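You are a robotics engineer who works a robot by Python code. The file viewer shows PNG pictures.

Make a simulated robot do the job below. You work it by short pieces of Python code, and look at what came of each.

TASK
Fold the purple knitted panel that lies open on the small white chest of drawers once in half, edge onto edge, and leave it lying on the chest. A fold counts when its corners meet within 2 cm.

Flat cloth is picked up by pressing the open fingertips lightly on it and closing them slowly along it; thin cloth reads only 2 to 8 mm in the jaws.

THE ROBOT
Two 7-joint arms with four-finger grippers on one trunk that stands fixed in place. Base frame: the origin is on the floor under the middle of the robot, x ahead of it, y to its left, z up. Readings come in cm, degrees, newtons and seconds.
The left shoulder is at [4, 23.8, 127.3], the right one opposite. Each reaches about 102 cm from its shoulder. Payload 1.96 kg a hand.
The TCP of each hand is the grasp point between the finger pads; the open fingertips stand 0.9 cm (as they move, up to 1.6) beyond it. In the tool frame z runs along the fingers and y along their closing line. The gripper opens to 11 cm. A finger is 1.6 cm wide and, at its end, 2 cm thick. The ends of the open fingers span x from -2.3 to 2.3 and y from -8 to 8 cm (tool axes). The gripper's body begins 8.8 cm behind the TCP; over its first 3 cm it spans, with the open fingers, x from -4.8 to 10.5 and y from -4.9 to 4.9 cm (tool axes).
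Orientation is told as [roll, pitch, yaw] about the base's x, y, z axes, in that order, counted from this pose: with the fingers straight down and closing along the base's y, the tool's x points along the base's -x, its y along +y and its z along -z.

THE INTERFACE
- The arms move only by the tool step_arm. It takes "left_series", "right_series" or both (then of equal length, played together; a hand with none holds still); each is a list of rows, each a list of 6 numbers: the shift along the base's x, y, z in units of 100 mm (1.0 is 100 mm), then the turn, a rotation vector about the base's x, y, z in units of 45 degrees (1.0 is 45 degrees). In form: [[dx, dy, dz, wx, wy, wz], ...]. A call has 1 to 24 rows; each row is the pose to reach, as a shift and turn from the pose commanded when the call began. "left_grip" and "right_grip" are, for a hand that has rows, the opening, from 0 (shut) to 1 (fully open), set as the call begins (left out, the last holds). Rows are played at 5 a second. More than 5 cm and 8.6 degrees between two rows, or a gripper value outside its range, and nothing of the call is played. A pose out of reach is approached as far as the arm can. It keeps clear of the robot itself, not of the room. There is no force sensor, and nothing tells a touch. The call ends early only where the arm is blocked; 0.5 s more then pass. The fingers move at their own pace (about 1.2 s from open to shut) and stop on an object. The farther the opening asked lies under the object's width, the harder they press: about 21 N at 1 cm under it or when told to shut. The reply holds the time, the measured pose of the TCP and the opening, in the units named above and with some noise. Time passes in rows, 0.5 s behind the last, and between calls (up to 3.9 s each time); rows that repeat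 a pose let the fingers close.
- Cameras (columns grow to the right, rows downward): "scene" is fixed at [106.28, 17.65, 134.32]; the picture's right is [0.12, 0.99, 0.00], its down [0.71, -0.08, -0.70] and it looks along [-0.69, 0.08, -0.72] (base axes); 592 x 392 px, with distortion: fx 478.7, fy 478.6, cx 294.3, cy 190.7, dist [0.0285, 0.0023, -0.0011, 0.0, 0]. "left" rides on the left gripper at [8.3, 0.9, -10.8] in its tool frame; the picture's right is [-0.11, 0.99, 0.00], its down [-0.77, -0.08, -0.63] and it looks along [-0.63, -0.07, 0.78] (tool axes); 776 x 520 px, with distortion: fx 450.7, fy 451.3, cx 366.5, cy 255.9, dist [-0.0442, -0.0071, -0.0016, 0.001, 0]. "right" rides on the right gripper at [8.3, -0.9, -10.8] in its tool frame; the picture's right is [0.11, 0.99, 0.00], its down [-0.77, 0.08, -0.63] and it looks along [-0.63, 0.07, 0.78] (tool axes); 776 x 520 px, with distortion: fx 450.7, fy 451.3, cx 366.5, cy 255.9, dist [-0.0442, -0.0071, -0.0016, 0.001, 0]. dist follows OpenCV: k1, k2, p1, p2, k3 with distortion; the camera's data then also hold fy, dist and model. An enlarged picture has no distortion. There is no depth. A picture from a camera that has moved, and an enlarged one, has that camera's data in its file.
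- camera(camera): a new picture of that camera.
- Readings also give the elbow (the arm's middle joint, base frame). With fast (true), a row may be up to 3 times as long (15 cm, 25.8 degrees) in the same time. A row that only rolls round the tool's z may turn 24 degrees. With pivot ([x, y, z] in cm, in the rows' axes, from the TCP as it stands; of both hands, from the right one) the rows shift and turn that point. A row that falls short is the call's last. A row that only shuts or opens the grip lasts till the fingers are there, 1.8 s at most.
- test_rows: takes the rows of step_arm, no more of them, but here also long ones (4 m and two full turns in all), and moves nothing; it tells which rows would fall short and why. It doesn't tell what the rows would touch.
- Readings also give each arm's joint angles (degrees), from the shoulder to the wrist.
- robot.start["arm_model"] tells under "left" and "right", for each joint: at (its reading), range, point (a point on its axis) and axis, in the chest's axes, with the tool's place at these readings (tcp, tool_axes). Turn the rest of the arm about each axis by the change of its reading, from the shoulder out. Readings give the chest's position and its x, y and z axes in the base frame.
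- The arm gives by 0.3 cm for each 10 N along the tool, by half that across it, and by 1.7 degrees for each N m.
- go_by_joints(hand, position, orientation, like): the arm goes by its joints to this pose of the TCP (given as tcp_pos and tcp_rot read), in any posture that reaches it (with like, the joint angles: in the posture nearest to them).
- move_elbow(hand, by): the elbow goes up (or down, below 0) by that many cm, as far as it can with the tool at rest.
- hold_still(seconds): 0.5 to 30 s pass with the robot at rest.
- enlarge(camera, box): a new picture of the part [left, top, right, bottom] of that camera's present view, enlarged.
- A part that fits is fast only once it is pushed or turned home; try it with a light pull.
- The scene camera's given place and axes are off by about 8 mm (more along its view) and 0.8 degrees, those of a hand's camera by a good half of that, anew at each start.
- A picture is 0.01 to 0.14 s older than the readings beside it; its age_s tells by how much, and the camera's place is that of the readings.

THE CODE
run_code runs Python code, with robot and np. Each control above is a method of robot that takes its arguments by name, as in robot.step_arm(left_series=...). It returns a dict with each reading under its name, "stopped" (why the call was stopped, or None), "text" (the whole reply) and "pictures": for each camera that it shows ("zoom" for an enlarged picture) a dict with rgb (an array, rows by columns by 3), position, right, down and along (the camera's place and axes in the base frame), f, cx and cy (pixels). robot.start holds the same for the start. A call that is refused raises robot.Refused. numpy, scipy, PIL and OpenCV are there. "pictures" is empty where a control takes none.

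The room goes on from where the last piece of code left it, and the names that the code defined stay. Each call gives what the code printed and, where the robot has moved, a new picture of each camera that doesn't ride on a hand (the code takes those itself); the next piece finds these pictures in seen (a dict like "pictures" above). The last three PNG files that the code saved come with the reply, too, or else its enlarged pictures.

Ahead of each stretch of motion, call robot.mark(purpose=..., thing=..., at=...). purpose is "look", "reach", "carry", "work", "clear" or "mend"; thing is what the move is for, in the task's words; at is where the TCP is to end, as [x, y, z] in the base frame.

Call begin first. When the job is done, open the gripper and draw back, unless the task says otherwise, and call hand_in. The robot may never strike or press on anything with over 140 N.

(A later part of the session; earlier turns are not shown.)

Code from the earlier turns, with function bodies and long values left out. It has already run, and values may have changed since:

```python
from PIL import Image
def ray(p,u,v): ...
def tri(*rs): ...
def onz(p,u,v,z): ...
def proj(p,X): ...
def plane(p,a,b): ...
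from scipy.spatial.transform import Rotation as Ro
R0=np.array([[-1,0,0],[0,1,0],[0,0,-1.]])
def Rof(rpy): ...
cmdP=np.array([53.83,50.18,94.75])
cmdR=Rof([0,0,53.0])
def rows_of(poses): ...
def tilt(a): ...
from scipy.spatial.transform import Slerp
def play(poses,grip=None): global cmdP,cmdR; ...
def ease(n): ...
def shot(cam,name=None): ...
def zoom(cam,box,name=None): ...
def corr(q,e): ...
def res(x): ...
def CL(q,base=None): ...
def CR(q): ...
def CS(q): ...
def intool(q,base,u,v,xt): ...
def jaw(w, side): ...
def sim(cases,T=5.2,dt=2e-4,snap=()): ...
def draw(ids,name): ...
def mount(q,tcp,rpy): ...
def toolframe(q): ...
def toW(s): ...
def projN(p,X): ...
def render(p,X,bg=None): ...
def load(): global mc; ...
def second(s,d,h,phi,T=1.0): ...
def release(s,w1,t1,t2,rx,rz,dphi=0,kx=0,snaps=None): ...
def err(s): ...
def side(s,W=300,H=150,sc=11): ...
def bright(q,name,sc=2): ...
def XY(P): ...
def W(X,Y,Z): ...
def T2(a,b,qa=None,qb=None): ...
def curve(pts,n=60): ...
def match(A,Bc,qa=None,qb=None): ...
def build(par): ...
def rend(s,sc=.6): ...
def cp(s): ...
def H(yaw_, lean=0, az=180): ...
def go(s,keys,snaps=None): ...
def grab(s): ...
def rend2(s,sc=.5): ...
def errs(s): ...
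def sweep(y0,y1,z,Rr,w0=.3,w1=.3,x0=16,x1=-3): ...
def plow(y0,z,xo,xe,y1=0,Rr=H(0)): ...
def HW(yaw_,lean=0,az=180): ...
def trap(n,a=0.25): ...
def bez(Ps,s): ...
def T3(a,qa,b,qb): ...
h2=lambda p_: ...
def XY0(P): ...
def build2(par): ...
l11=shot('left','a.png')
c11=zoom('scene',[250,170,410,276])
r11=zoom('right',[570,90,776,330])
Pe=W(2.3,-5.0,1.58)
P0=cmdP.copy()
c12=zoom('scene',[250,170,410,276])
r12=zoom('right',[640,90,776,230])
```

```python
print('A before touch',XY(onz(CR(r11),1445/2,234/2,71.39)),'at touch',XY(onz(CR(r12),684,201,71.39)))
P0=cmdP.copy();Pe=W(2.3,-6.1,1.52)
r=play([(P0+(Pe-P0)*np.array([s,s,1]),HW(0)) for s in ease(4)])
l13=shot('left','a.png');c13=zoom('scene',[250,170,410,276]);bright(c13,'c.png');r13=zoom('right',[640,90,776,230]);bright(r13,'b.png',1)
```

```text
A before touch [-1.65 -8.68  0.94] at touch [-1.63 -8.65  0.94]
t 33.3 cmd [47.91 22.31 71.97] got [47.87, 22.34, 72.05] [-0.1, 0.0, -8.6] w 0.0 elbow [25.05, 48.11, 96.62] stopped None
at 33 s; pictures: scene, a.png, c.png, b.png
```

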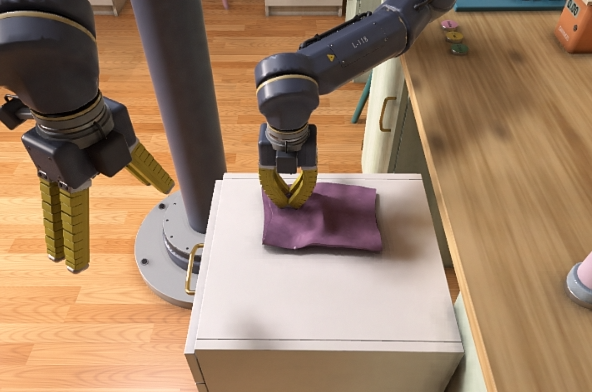

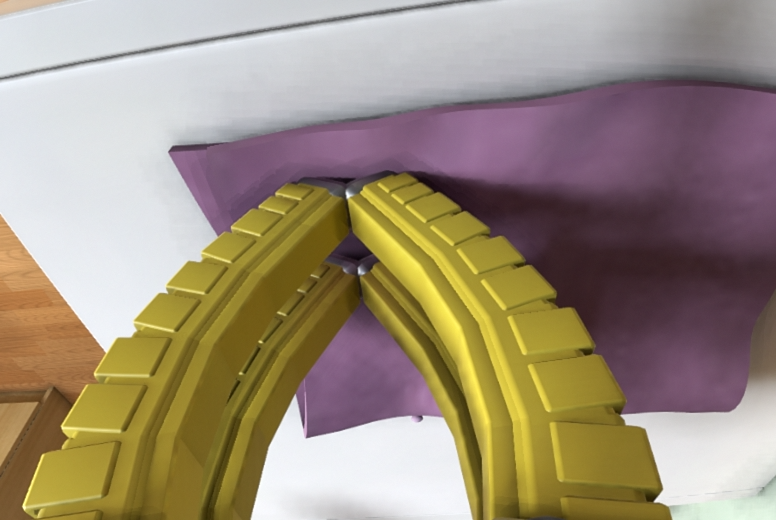

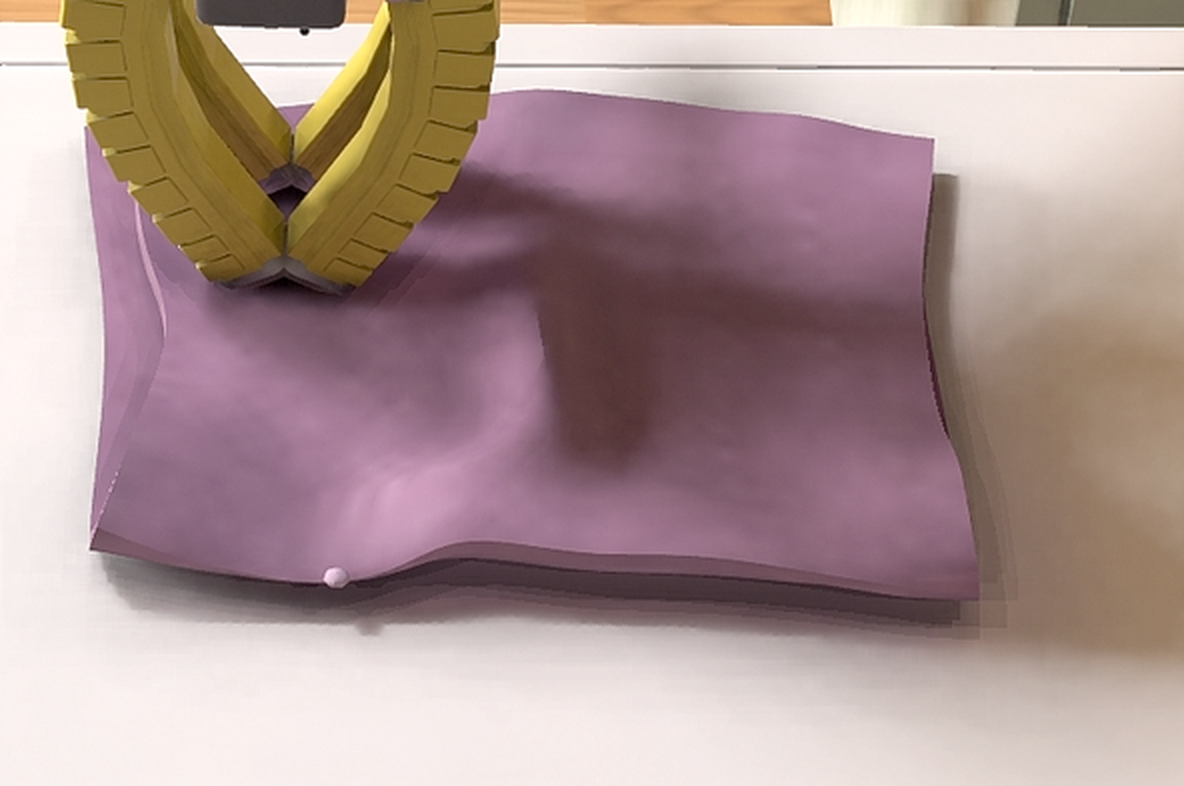

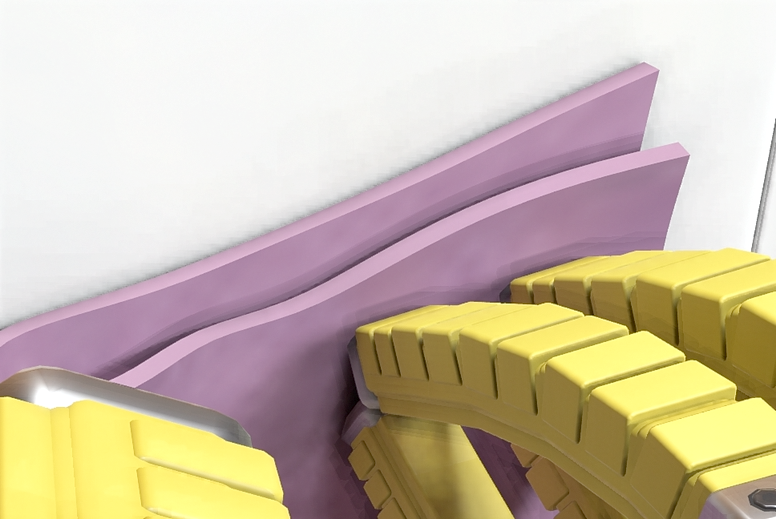

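```python
Pe=W(2.8,-1.5,5.5)
robot.mark(purpose='mend',thing='purple knitted panel',at=list(W(7,-0.5,1.8)))
P0=cmdP.copy()
r=play([(bez([P0,P0+[0,0,3.5],Pe],s),HW(0)) for s in ease(6)])
l14=shot('left','a.png');c14=zoom('scene',[245,170,405,276]);bright(c14,'c.png');l14z=zoom('left',[480,30,720,190]);bright(l14z,'b.png')
r14=zoom('right',[640,90,776,330])
```

```text
t 34.9 cmd [49.09 26.78 75.95] got [49.1, 26.77, 75.8] [-0.2, 0.0, -8.6] w 0.0 elbow [24.67, 51.6, 99.42] stopped None
at 35 s; pictures: scene, a.png, c.png, b.png
```

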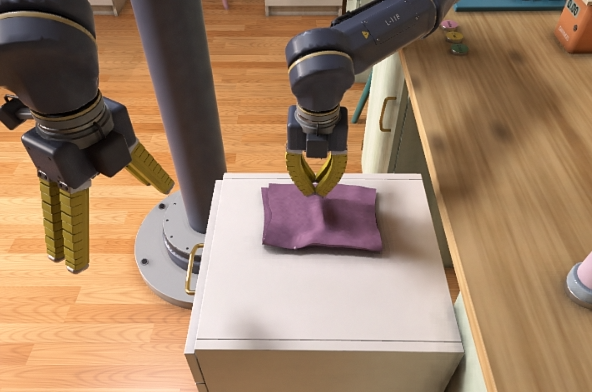

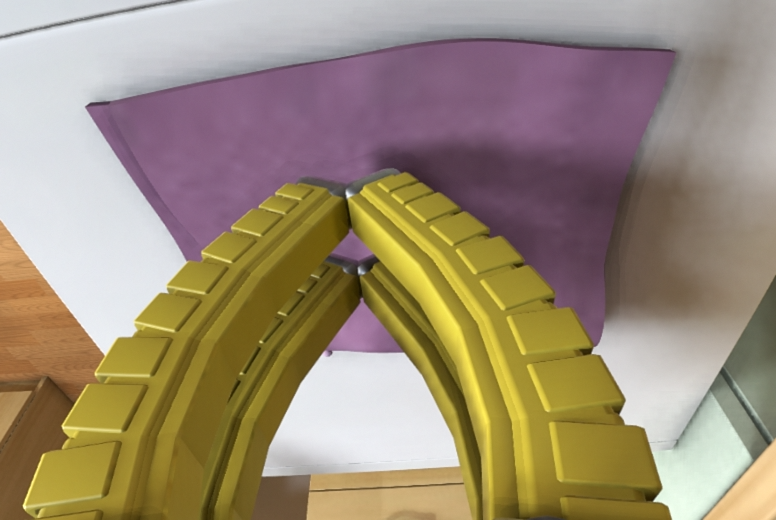

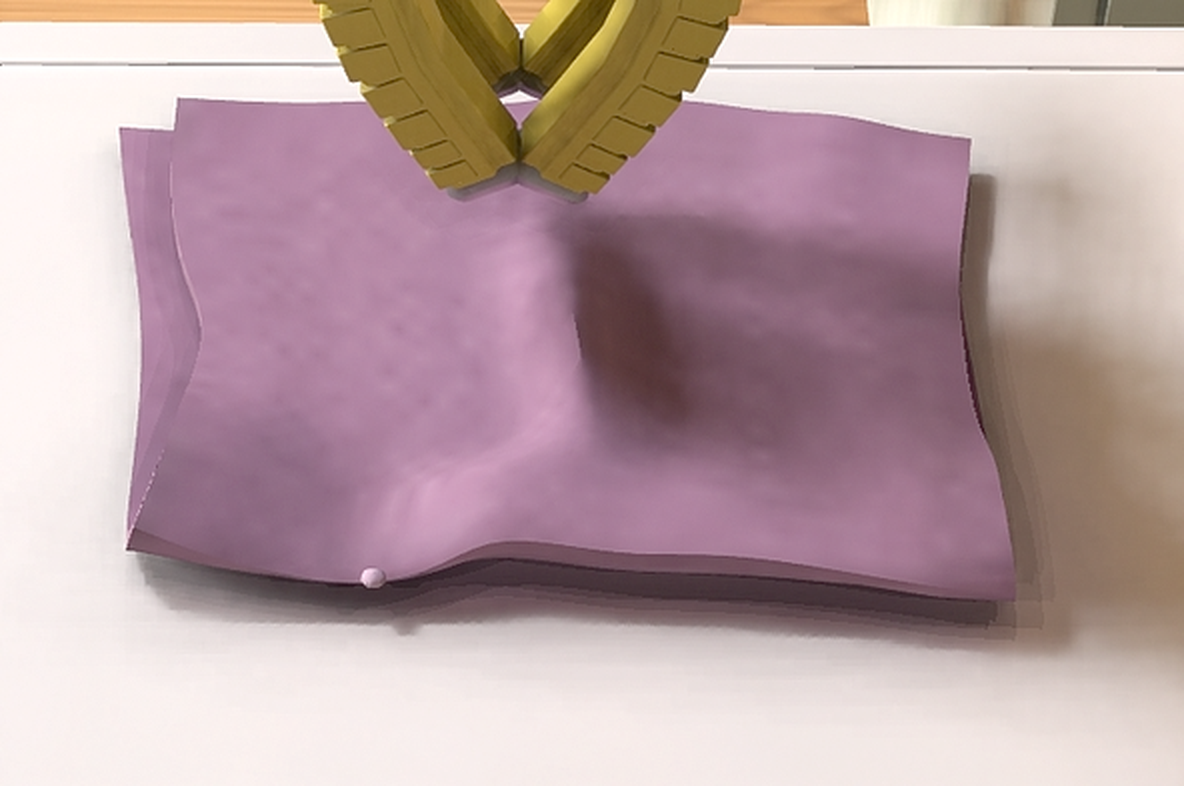

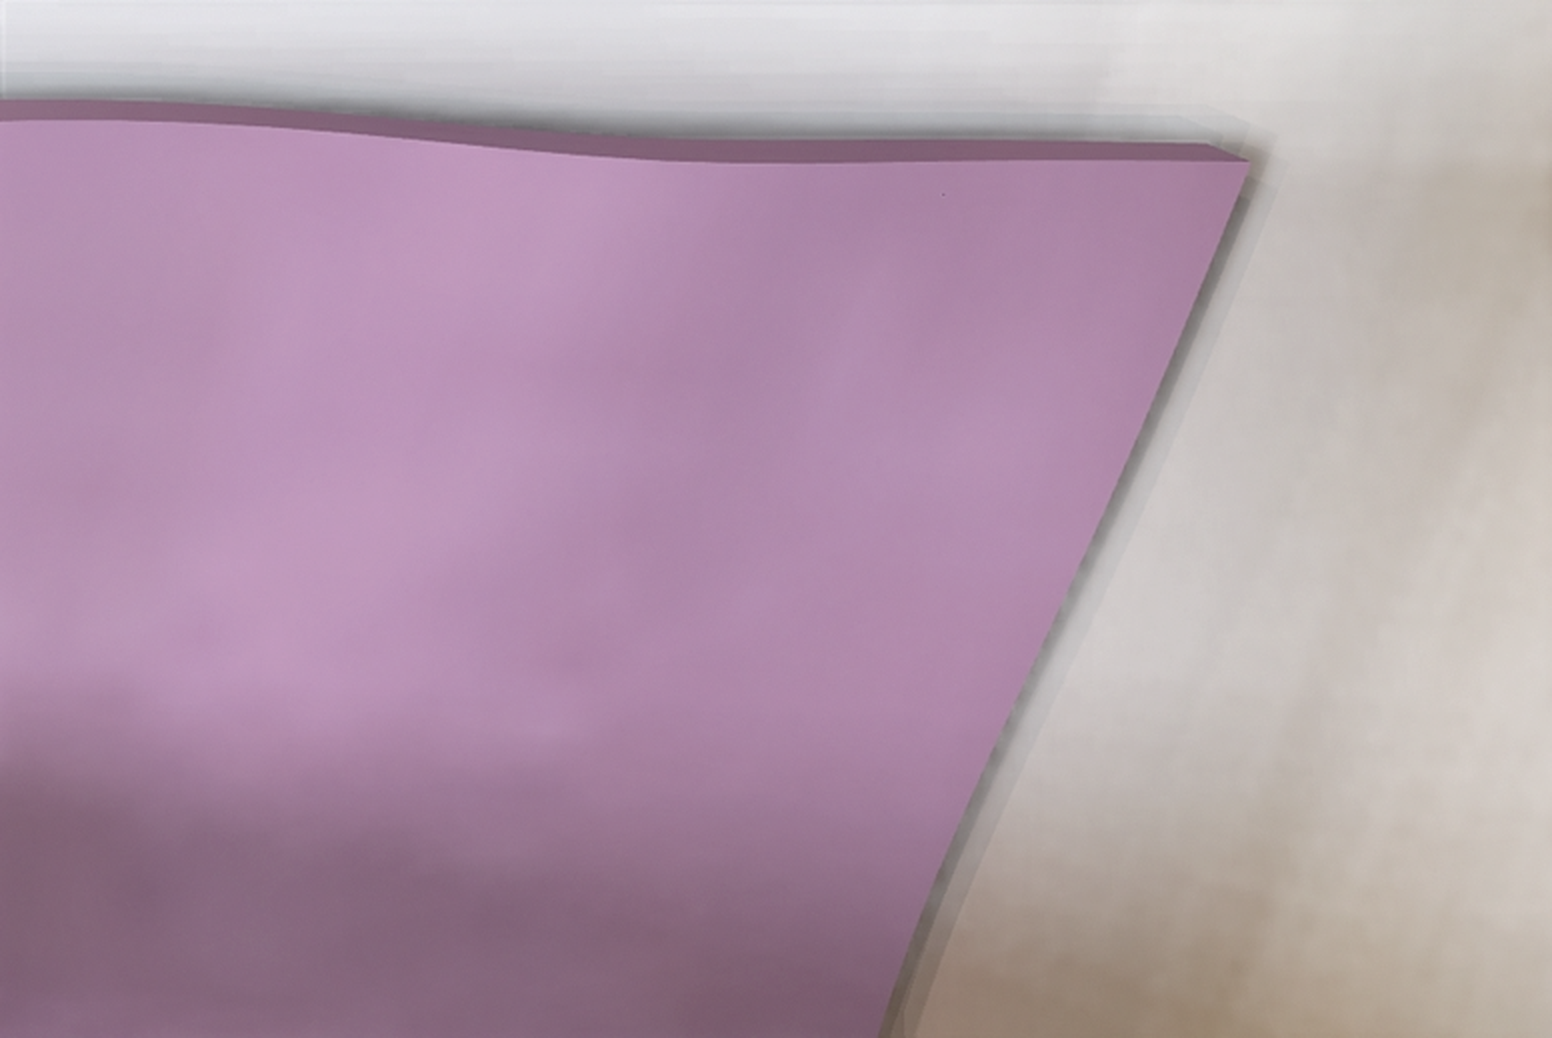

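```python
sa=zoom('scene',[252,175,292,201.5]);la=zoom('left',[60,70,180,150]);ra=zoom('right',[726,88,776,121.5]);sb=zoom('scene',[355,180,405,255])
print(sa['rgb'].shape,la['rgb'].shape,ra['rgb'].shape,sb['rgb'].shape)
Image.fromarray(np.hstack([la['rgb'],ra['rgb'][:la['rgb'].shape[0]]]) if la['rgb'].shape[0]<=ra['rgb'].shape[0] else la['rgb']).save('a.png')
Image.fromarray(sa['rgb']).save('b.png');sb=zoom('scene',[340,190,420,243]);bright(sb,'c.png')
```

```text
(393, 592, 3) (519, 776, 3) (519, 776, 3) (393, 592, 3)
at 35 s; pictures: a.png, b.png, c.png
```

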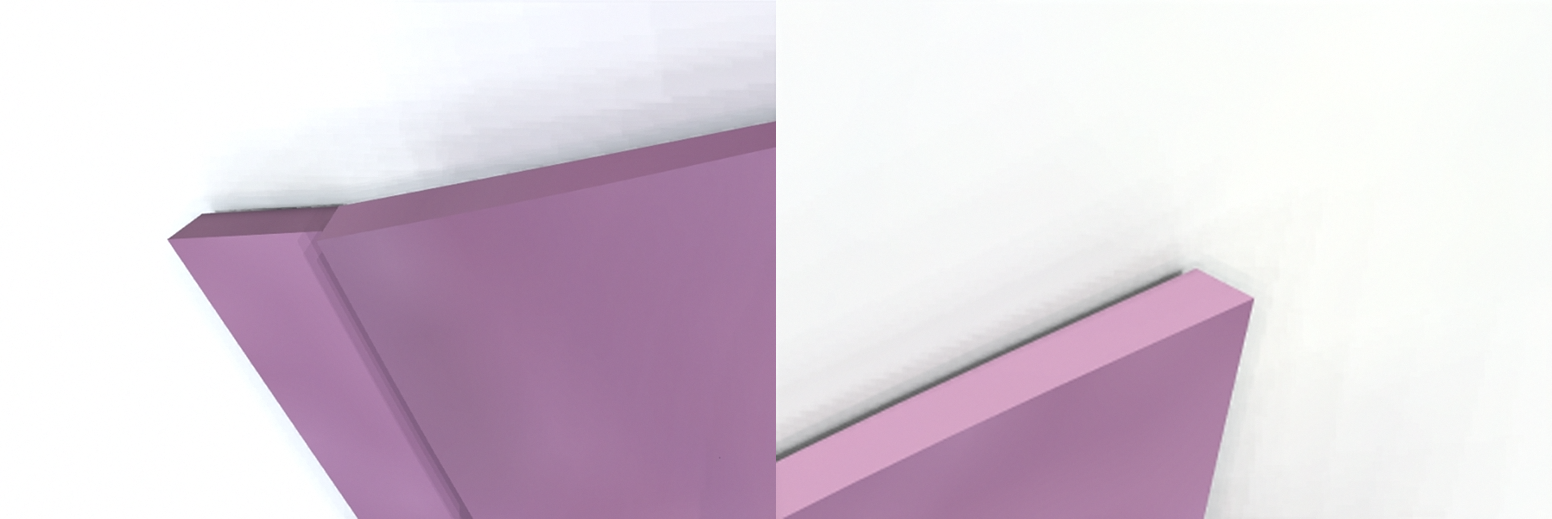

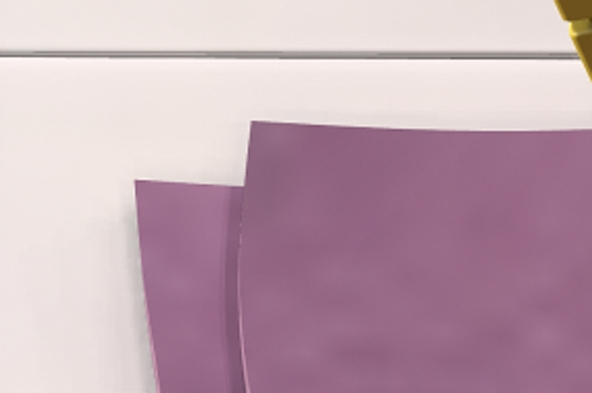

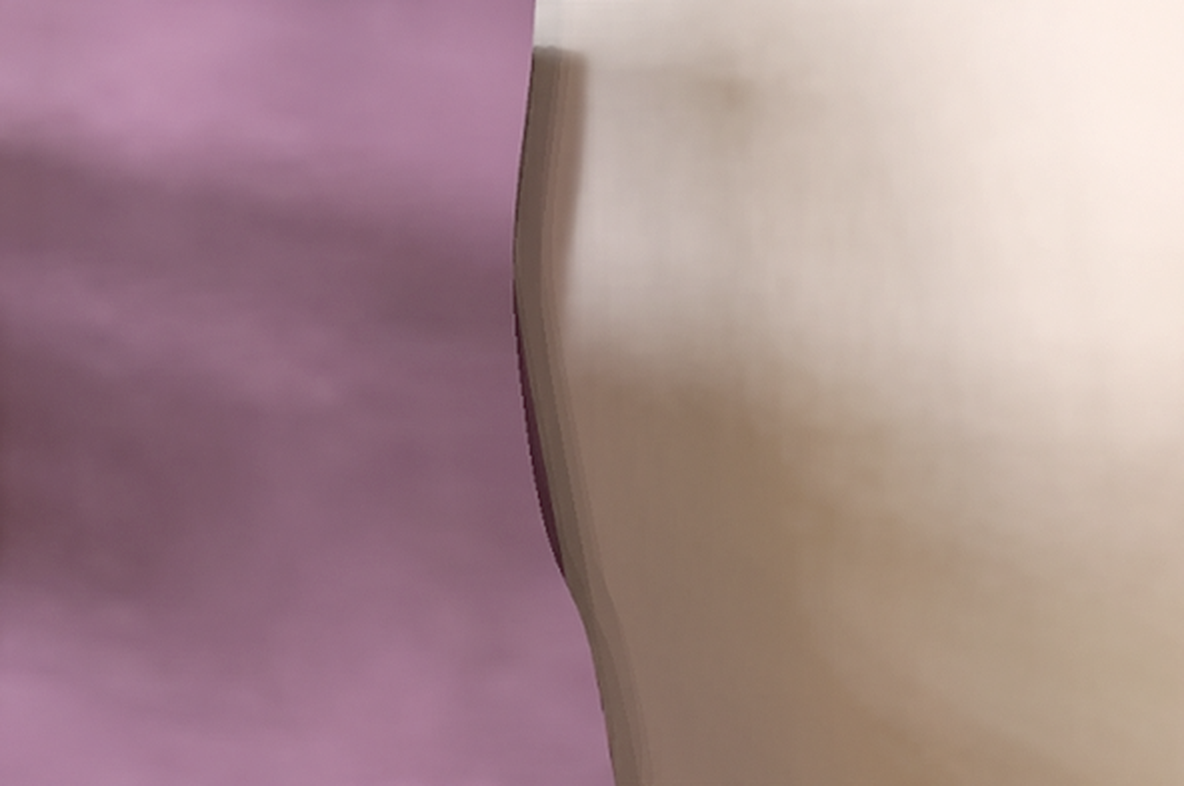

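```python
def TT(*o):
    X,e=tri(*[ray(q,*p_) for q,p_ in o]);return XY(X),e
Dp,e=TT((CS(sa),(134.5,179.5)),(CL(la,l14),(167,239)),(CR(ra),(1254-776,298)));print('D',Dp,e)
Ap,e=TT((CS(sa),(251.5,121)),(CL(la,l14),(317,240)),(CR(r13),(689,155)));print('A',Ap,e,np.linalg.norm(Ap-Dp))
D2,_=TT((CS(sa),(134.5,179.5)),(CL(la,l14),(167,239)));A2,_=TT((CS(sa),(251.5,121)),(CL(la,l14),(317,240)));print(A2-D2,np.linalg.norm(A2-D2))
Bp,e=TT((CS(c14),h2((971,139))),(CL(l14z,l14),h2((1250,161))));print('B',Bp,e)
print('bottom R edge',[XY(onz(CS(sb),*h2(p_),70.45)) for p_ in [(514,280),(530,380),(548,480),(566,575)]])
print('bottom L edge',[XY(onz(CS(c14),*h2(p_),70.45)) for p_ in [(120,127),(133,230),(141,330),(138,430)]])
print('DC dir',XY(onz(CS(sa),243,186,70.45))-XY(onz(CS(sa),134.5,179.5,70.45)),XY(onz(CL(la,l14),320,230.5,70.45))-XY(onz(CL(la,l14),167,239,70.45)))
print('ridge',TT((CS(c11),h2((576,307))),(CL(l11),(412,105))),TT((CS(c11),h2((583,375))),(CL(l11),(417,150))))
print('fold',TT((CS(c14),h2((1015,597))),(CL(l14),(596,347))),XY(onz(CS(c14),*h2((128,547)),71.5)))
```

```text
D [ -1.15 -11.44   0.3 ] [0.13, 0.08, 0.09]
A [-1.31 -9.93  1.25] [0.13, 0.09, 0.05] 1.7951824162061587
[-0.18  1.49  0.92] 1.7568905971340634
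B [-0.93  9.74  0.68] [0.21, 0.21]
bottom R edge [array([3.31, 9.41, 0.  ]), array([4.9 , 9.48, 0.  ]), array([6.45, 9.58, 0.  ]), array([7.89, 9.67, 0.  ])]
bottom L edge [array([ -1.37, -11.32,   0.  ]), array([  2.15, -10.68,   0.  ]), array([  5.39, -10.21,   0.  ]), array([  8.48, -10.01,   0.  ])]
DC dir [0.06 1.38 0.  ] [0.05 0.96 0.  ]
ridge (array([5.81, 0.8 , 1.76]), [0.16, 0.16]) (array([7.8 , 0.94, 1.65]), [0.17, 0.17])
fold (array([13.62,  9.61,  1.37]), [0.08, 0.08]) [12.71 -9.81  1.05]
at 35 s; pictures: none, as the robot has not moved
```

```python
Pe=W(5.2,1.4,2.05)
robot.mark(purpose='mend',thing='purple knitted panel',at=list(Pe))
P0=cmdP.copy();P1=W(5.2,4.0,2.1)
poses=[(bez([P0,W(4.5,4.0,6),W(5.2,5.3,3.5),P1],s),HW(0)) for s in (0.08,0.25,0.46,0.68,0.87,1.0)]+[(P1+(Pe-P1)*s,HW(0)) for s in (0.22,0.46,0.7,0.9,1.0)]
r=play(poses)
def look():
    global l15,c15,r15
    l15=shot('left','a.png');c15=zoom('scene',[240,170,400,276]);bright(c15,'c.png');r15=zoom('right',[640,80,776,220]);bright(r15,'b.png',1)
look()
```

```text
t 37.4 cmd [51.89 29.3  72.5 ] got [51.85, 29.41, 72.51] [-0.1, 0.0, -8.6] w 0.0 elbow [24.89, 50.55, 98.44] stopped None
at 37 s; pictures: scene, a.png, c.png, b.png
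```

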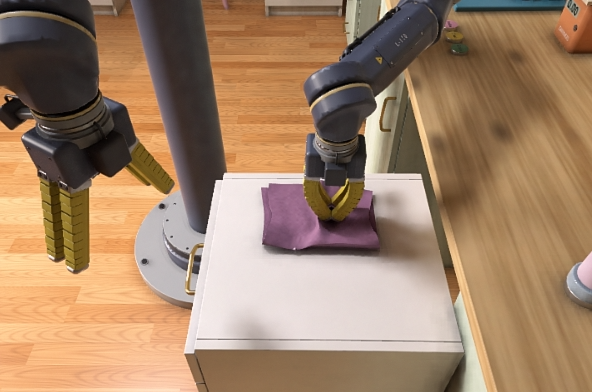

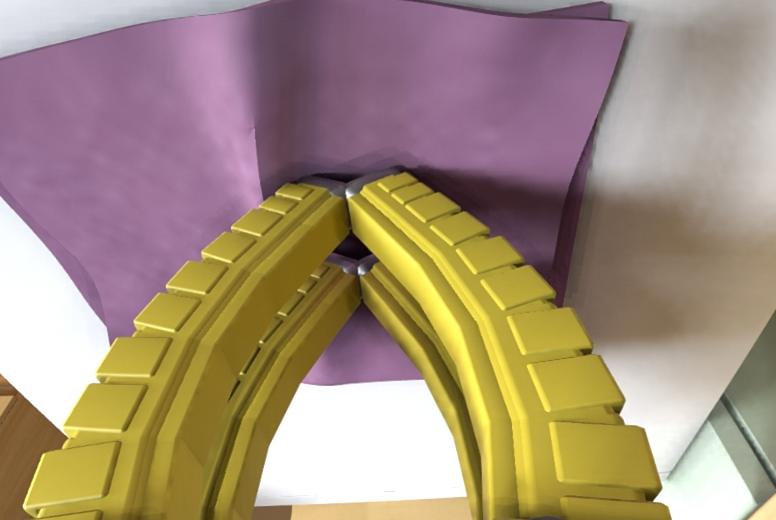

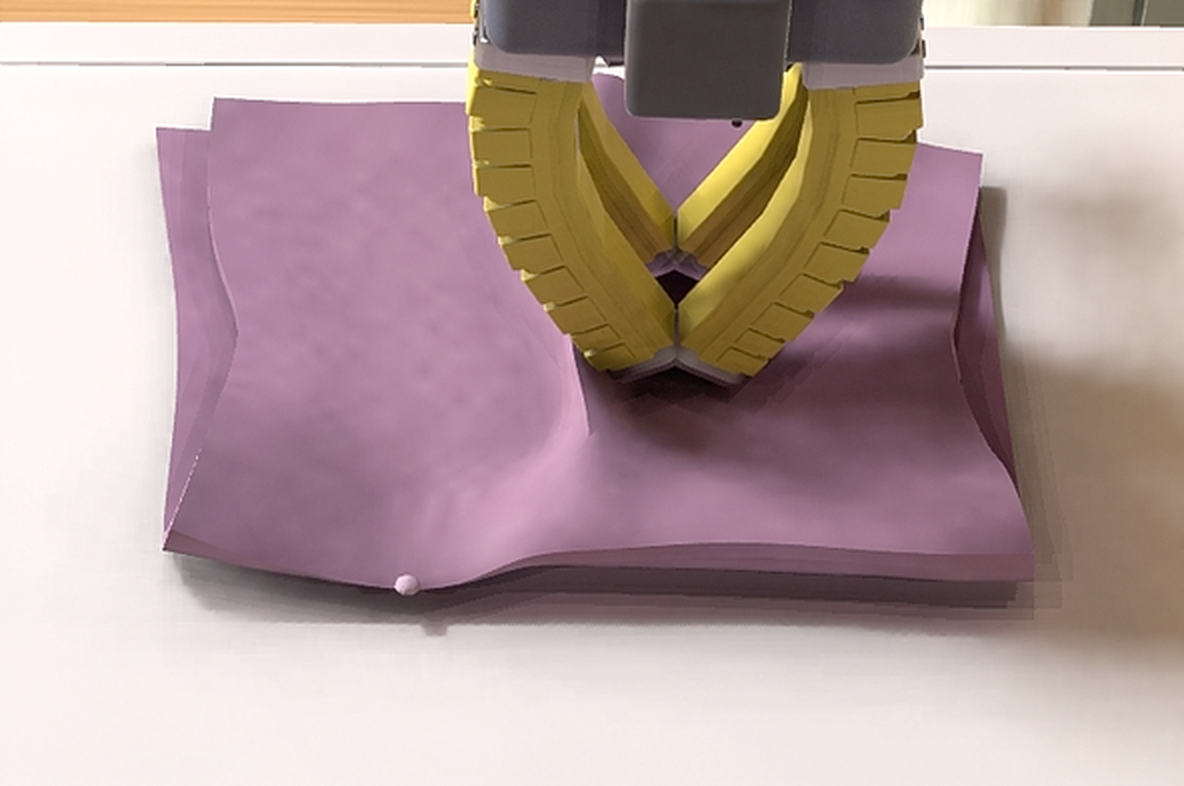

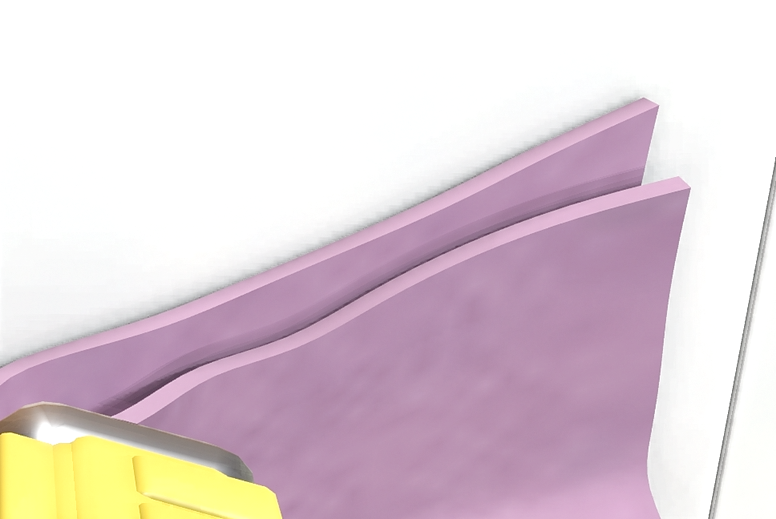

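```python
qs=CS(c15);ql=CL(l15);qr=CR(r15)
print('B',TT((qs,h2((982,155))),(ql,(629,22))),'C',XY(onz(ql,610,6,70.45)))
print('A',TT((qs,h2((214,98))),(qr,(690,188))),'D',TT((qs,h2((156,127))),(qr,(659,105))))
print('ridge edge',TT((qs,h2((600,73))),(ql,(290,0))))
for uv in [(256,130),(260,195)]: print([XY(onz(ql,*uv,70.45+z_)) for z_ in (1.5,2.2)])
for uv in [(575,350),(590,432)]: print([XY(onz(qs,*h2(uv),70.45+z_)) for z_ in (1.5,2.2)])
```

```text
B (array([-0.46,  9.05,  0.58]), [0.23, 0.23]) C [-0.72  8.49  0.  ]
A (array([-1.54, -9.84,  0.95]), [0.02, 0.02]) D (array([ -1.39, -11.34,   0.  ]), [0.02, 0.02])
ridge edge (array([-1.97,  0.1 ,  1.63]), [0.33, 0.33])
[array([ 1.11, -1.17,  1.5 ]), array([ 0.82, -0.96,  2.2 ])]
[array([ 3.13, -1.58,  1.5 ]), array([ 2.72, -1.34,  2.2 ])]
[array([ 6.97, -0.76,  1.5 ]), array([ 7.58, -0.78,  2.2 ])]
[array([ 9.42, -0.4 ,  1.5 ]), array([10.  , -0.42,  2.2 ])]
at 37 s; pictures: none, as the robot has not moved
```

```python
def spread(w,dz=0.5,zp=0.33,yw=-18,pin=(5.0,2.3)):
    zt=np.interp(w,[0,2,4,6,8,11],[1.1,1.32,1.55,1.6,1.45,0.9]);yl=w/2+np.interp(w,[0,5,8],[1.45,1.3,1.0]);yc=w/2+0.87
    al=np.degrees(np.arcsin(dz/(2*yl)));Rr=HW(yw,al,90+yw);M=Rr.as_matrix()@R0
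    P=W(*pin,0)-M@np.array([0,yc,zt]);P[2]=70.45+zp-(M@np.array([0,yl,zt]))[2]
    return P,Rr
def grip_of(w): return float(np.interp(w,[0,1.48,2.73,3.91,5.03,5.64,11],[0,.11,.22,.33,.44,.5,1]))
robot.mark(purpose='mend',thing='purple knitted panel',at=list(spread(8)[0]))
P1,R1=spread(1.5);sl=Slerp([0,1],Ro.concatenate([cmdR,R1]));P0=cmdP.copy()
print(XY(P1))
r=play([(P0+(P1-P0)*np.array([s,s,0 if s<.9 else 1])+[0,0,0.15*(s<.9)],sl(s)) for s in (0.3,0.68,1.0)],grip=grip_of(1.5))
r=play([spread(3.1),spread(4.5)],grip=grip_of(4.5))
look()
```

```text
[4.55 0.91 1.84]
t 38.6 cmd [51.17 28.91 72.29] got [51.12, 28.86, 72.49] [-6.5, -0.2, -26.6] w 1.43 elbow [24.4, 50.82, 98.86] stopped None
t 39.7 cmd [50.49 27.53 72.59] got [50.44, 27.5, 72.55] [-4.1, -0.3, -26.5] w 4.35 elbow [24.81, 50.68, 98.44] stopped None
at 40 s; pictures: scene, a.png, c.png, b.png
```

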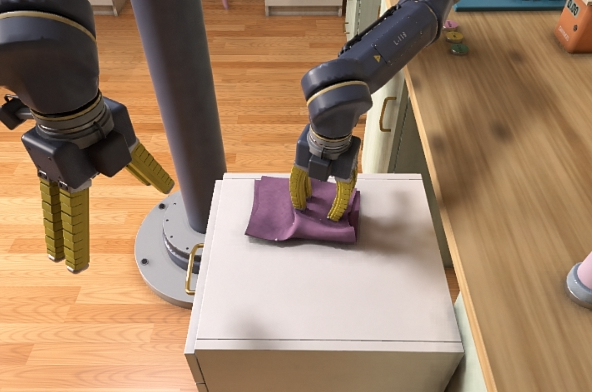

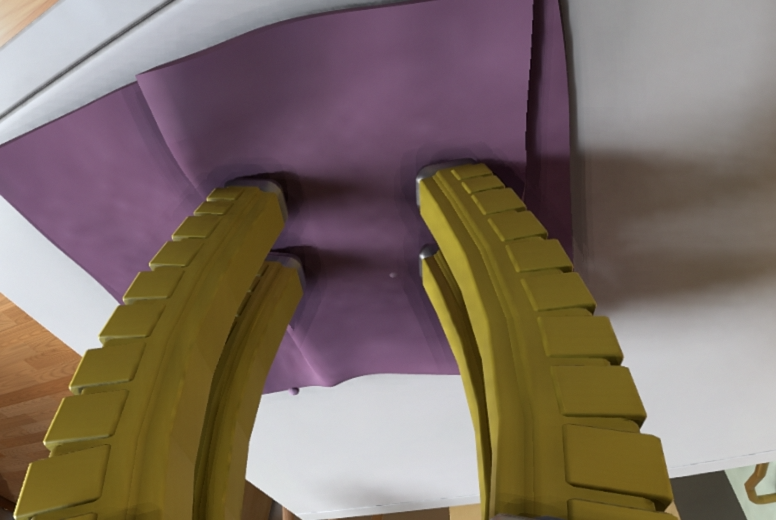

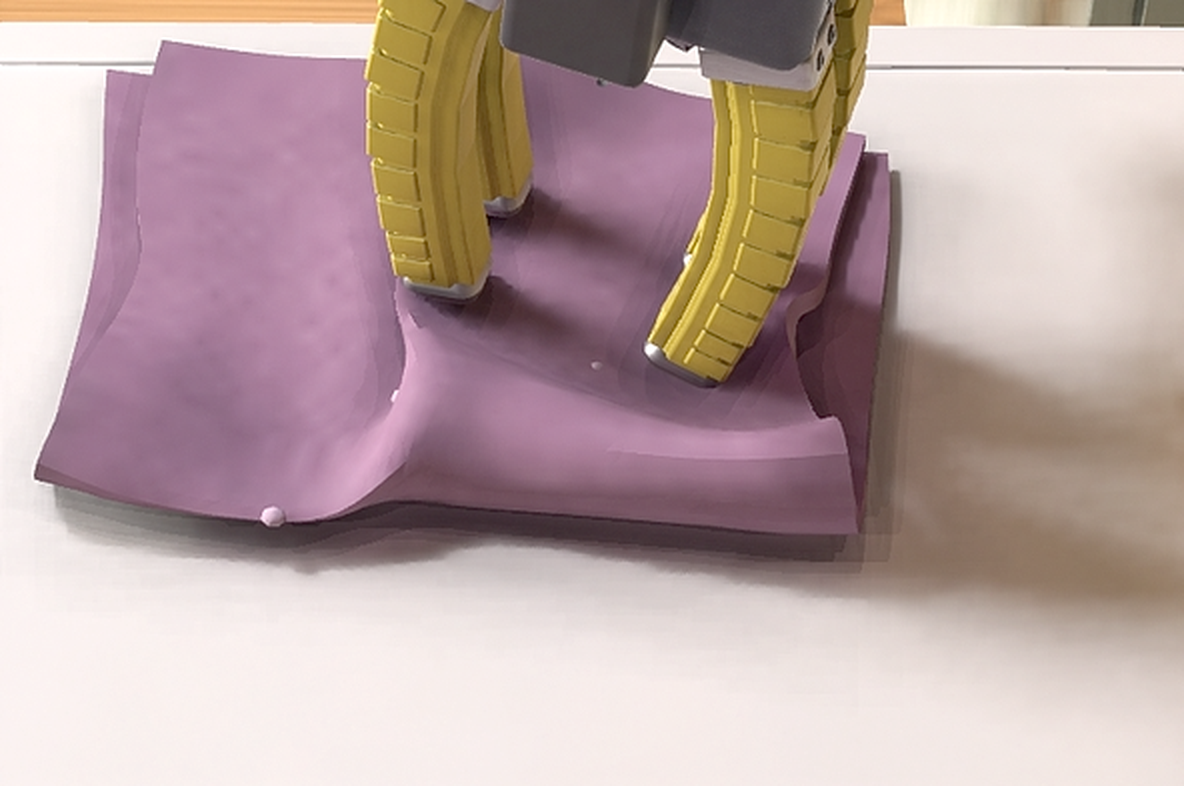

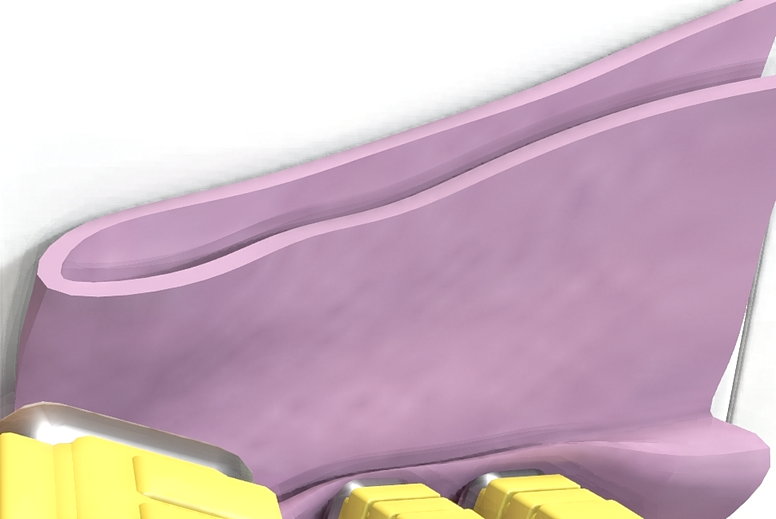

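```python
Pe=W(2.5,-3.0,6.0)
robot.mark(purpose='mend',thing='purple knitted panel',at=list(Pe))
P0=cmdP.copy();sl=Slerp([0,1],Ro.concatenate([cmdR,HW(-6)]))
r=play([(bez([P0,P0+[0,0,3.8],Pe],s),sl(s*s)) for s in ease(6)])
```

```text
t 41.3 cmd [48.57 25.34 76.45] got [48.58, 25.43, 76.48] [-0.2, -0.2, -14.5] w 4.42 elbow [25.47, 51.21, 99.67] stopped None
at 41 s; pictures: scene
```

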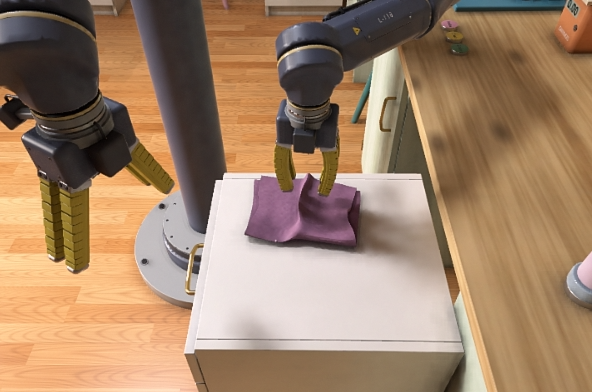

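```python
l16=shot('left','a.png');c16=zoom('scene',[230,160,390,266]);bright(c16,'c.png');r16=zoom('right',[560,70,776,290]);bright(r16,'b.png')
```

```text
at 41 s; pictures: a.png, c.png, b.png
```

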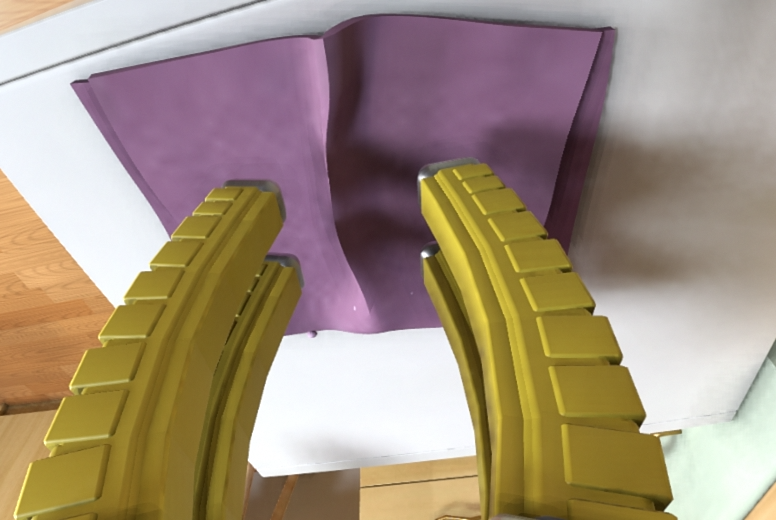

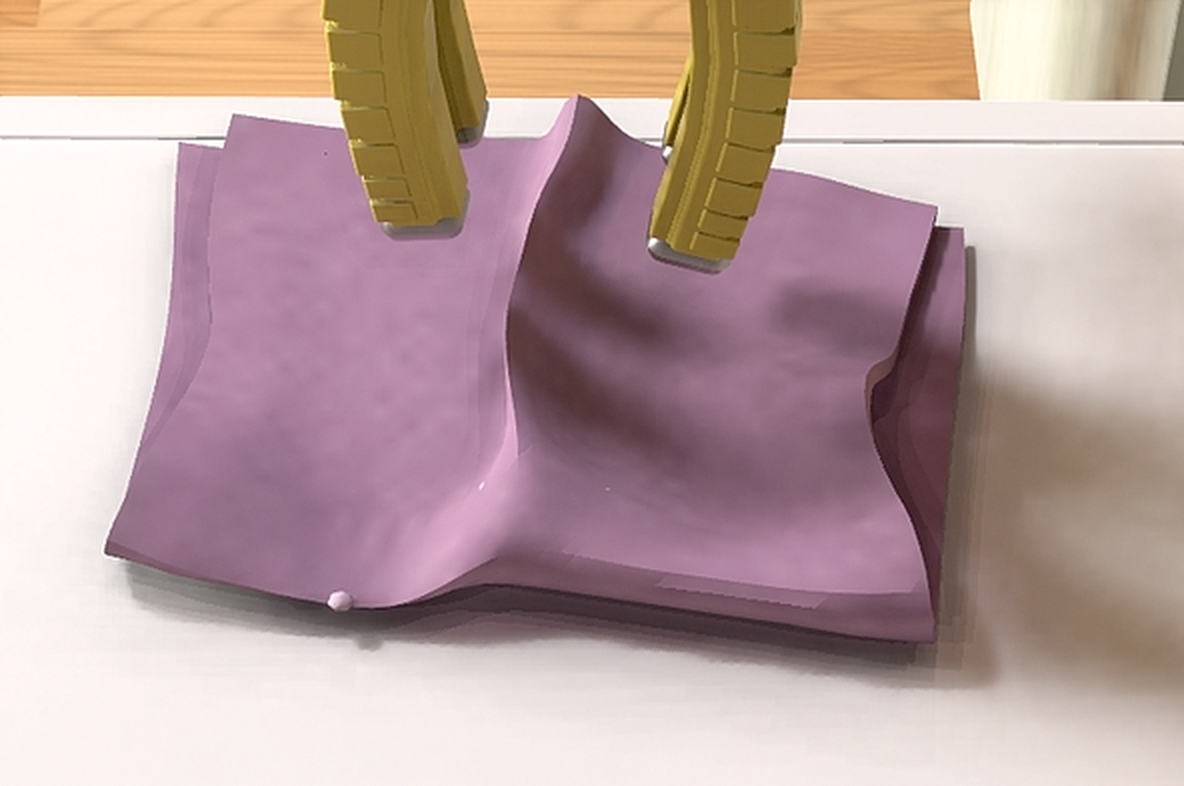

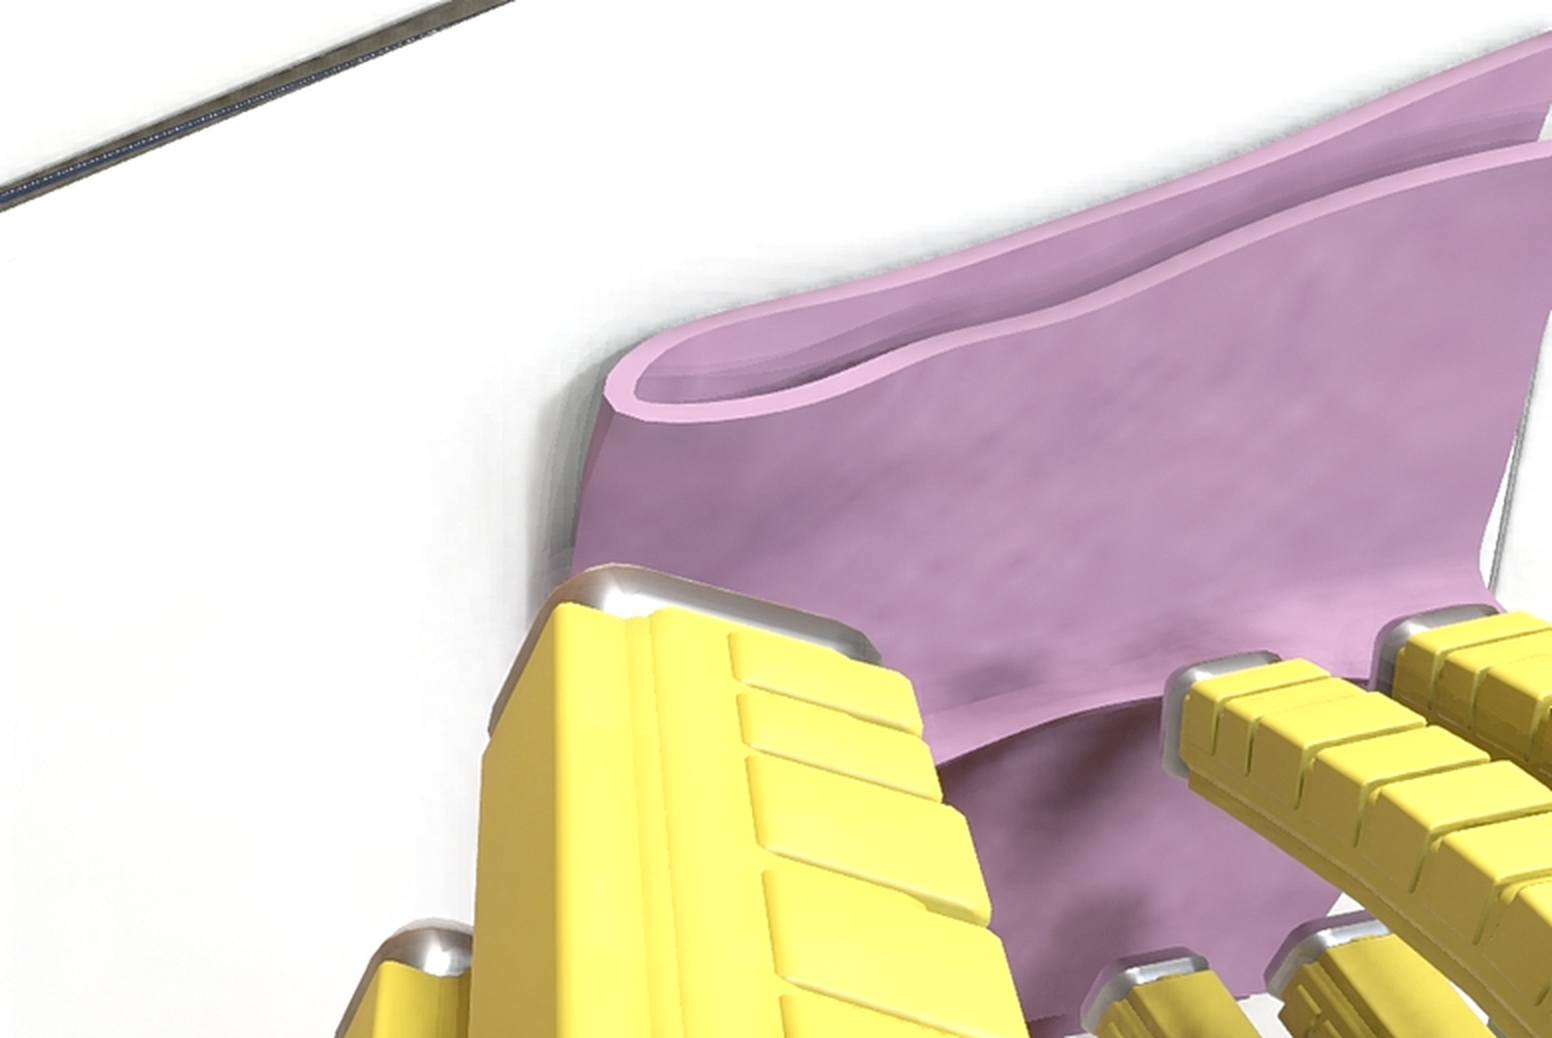

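```python
qs=CS(c16);ql=CL(l16);qr=CR(r16)
for nm,a_,b_ in [('D',(178,143),(71,84)),('A',(232,114),(88,80)),('B',(937,207),(603,31)),('C',(963,229),(617,30)),('bead',(340,601),(313,334)),('spot',(482,486),(355,309)),('spot2',(608,489),(412,293))]:
    print(nm,*TT((qs,h2(a_)),(ql,b_)))
print('ruck');match([(580,95),(560,160),(530,215),(512,290),(506,360),(515,440),(500,500),(490,560)],[(660,90),(656,200),(656,330),(664,430),(680,500),(710,560)],qa=qs,qb=ql)
print('chest rear',XY(onz(qs,150,49,70.1)),XY(onz(qs,450,50,70.1)))
print('fold',XY(onz(qs,*h2((105,550)),71.4)),XY(onz(qs,*h2((935,638)),71.6)))
```

```text
D [ -3.18 -12.87   0.28] [0.07, 0.07]
A [ -3.32 -11.47   1.24] [0.09, 0.09]
B [-1.01  6.21  0.76] [0.14, 0.14]
C [-0.78  6.9   0.23] [0.13, 0.13]
bead [11.72 -7.73  0.66] [0.1, 0.1]
spot [ 9.17 -4.69  1.78] [0.16, 0.16]
spot2 [ 8.95 -1.84  1.51] [0.17, 0.17]
ruck
   (660, 90) (array([-2.43, -3.03,  0.81]), 0.0) 8
   (656, 200) (array([-0.69, -3.56,  1.01]), 0.0) 14
   (656, 330) (array([ 1.59, -4.03,  1.48]), 0.11) 21
   (664, 430) (array([ 3.25, -4.18,  2.41]), 0.18) 24
   (680, 500) (array([ 3.77, -3.95,  4.03]), 0.14) 20
   (710, 560) (array([ 4.  , -3.55,  5.54]), 0.0) 15
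chest rear [-5.55 -9.9  -0.35] [-6.05  5.72 -0.35]
fold [ 10.73 -13.03   0.95] [12.66  5.61  1.15]
at 41 s; pictures: none, as the robot has not moved
```

```python
Pe=W(1.5,-3.6,1.62);Re=HW(-7,0.1,-90)
robot.mark(purpose='mend',thing='purple knitted panel',at=list(Pe))
P0=cmdP.copy()
r=play([(bez([P0,Pe+[0,0,3],Pe],s),Re) for s in ease(6)]+[(Pe,Re)])
def look():
    global l15,c15,r15
    l15=shot('left','a.png');c15=zoom('scene',[230,160,390,266]);bright(c15,'c.png')
look()
```

```text
t 43.0 cmd [47.49 24.9  72.07] got [47.52, 24.89, 72.33] [0.0, -0.2, -15.5] w 4.42 elbow [24.0, 50.38, 97.59] stopped None
at 43 s; pictures: scene, a.png, c.png
```

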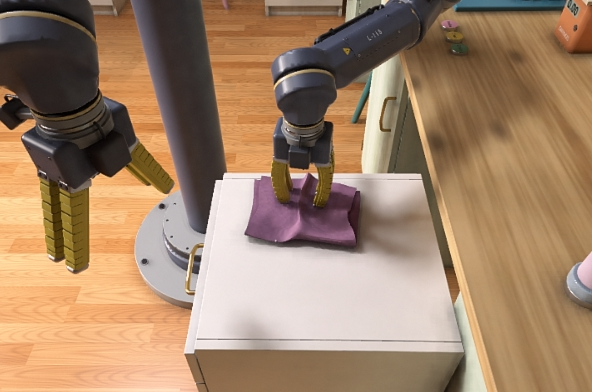

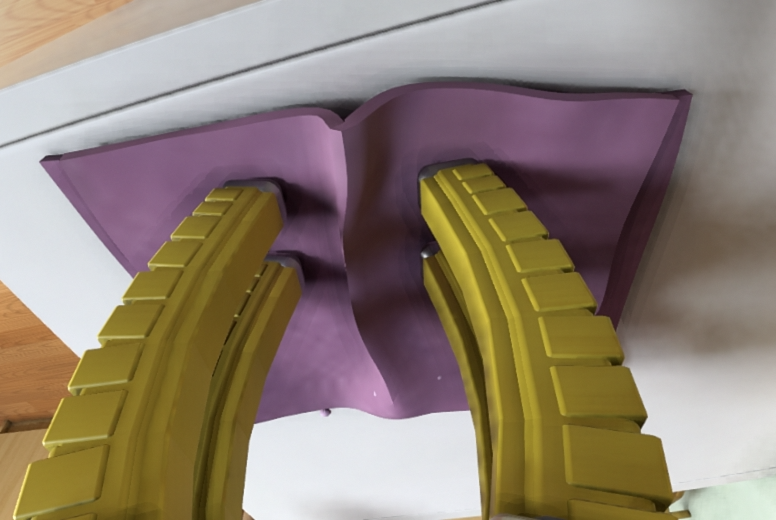

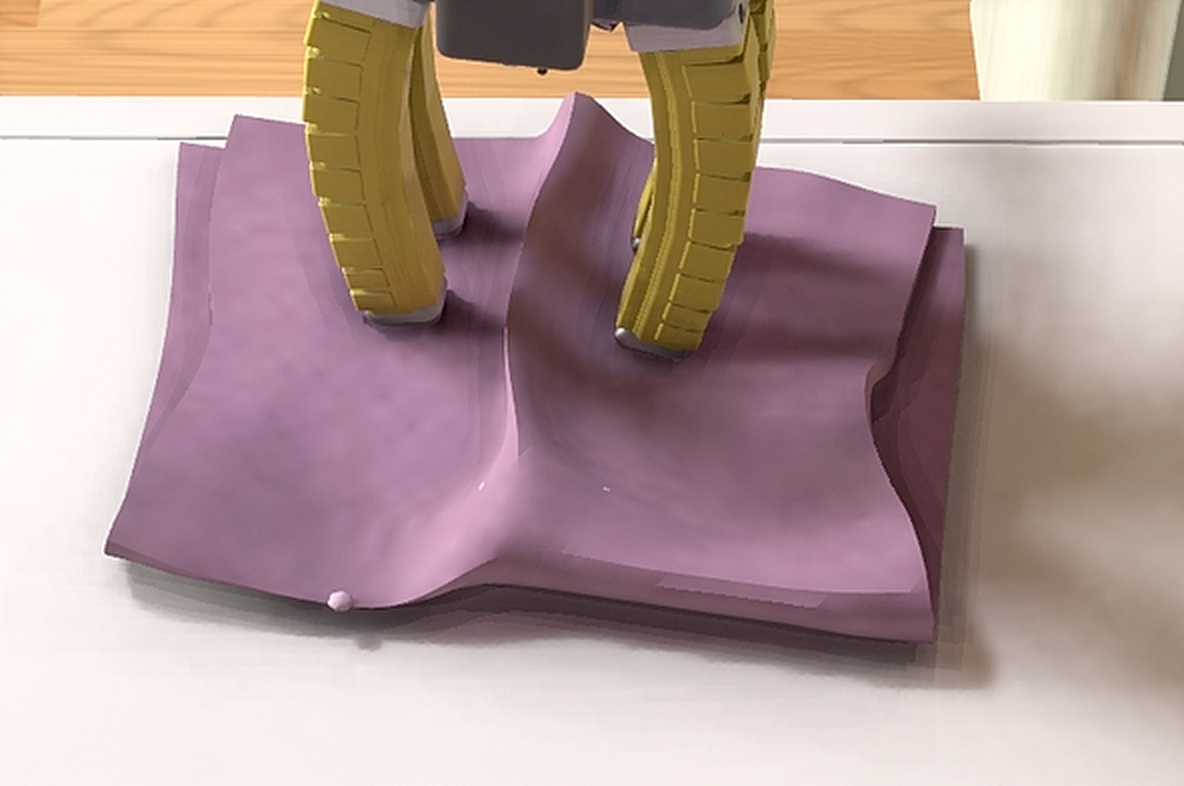

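```python
r=play([(W(1.5,-3.6,1.70),Re)],grip=grip_of(5.9))
look()
```

```text
t 43.5 cmd [47.49 24.9  72.15] got [47.55, 24.89, 72.37] [0.0, -0.2, -15.5] w 5.87 elbow [24.0, 50.38, 97.59] stopped None
at 44 s; pictures: scene, a.png, c.png
```

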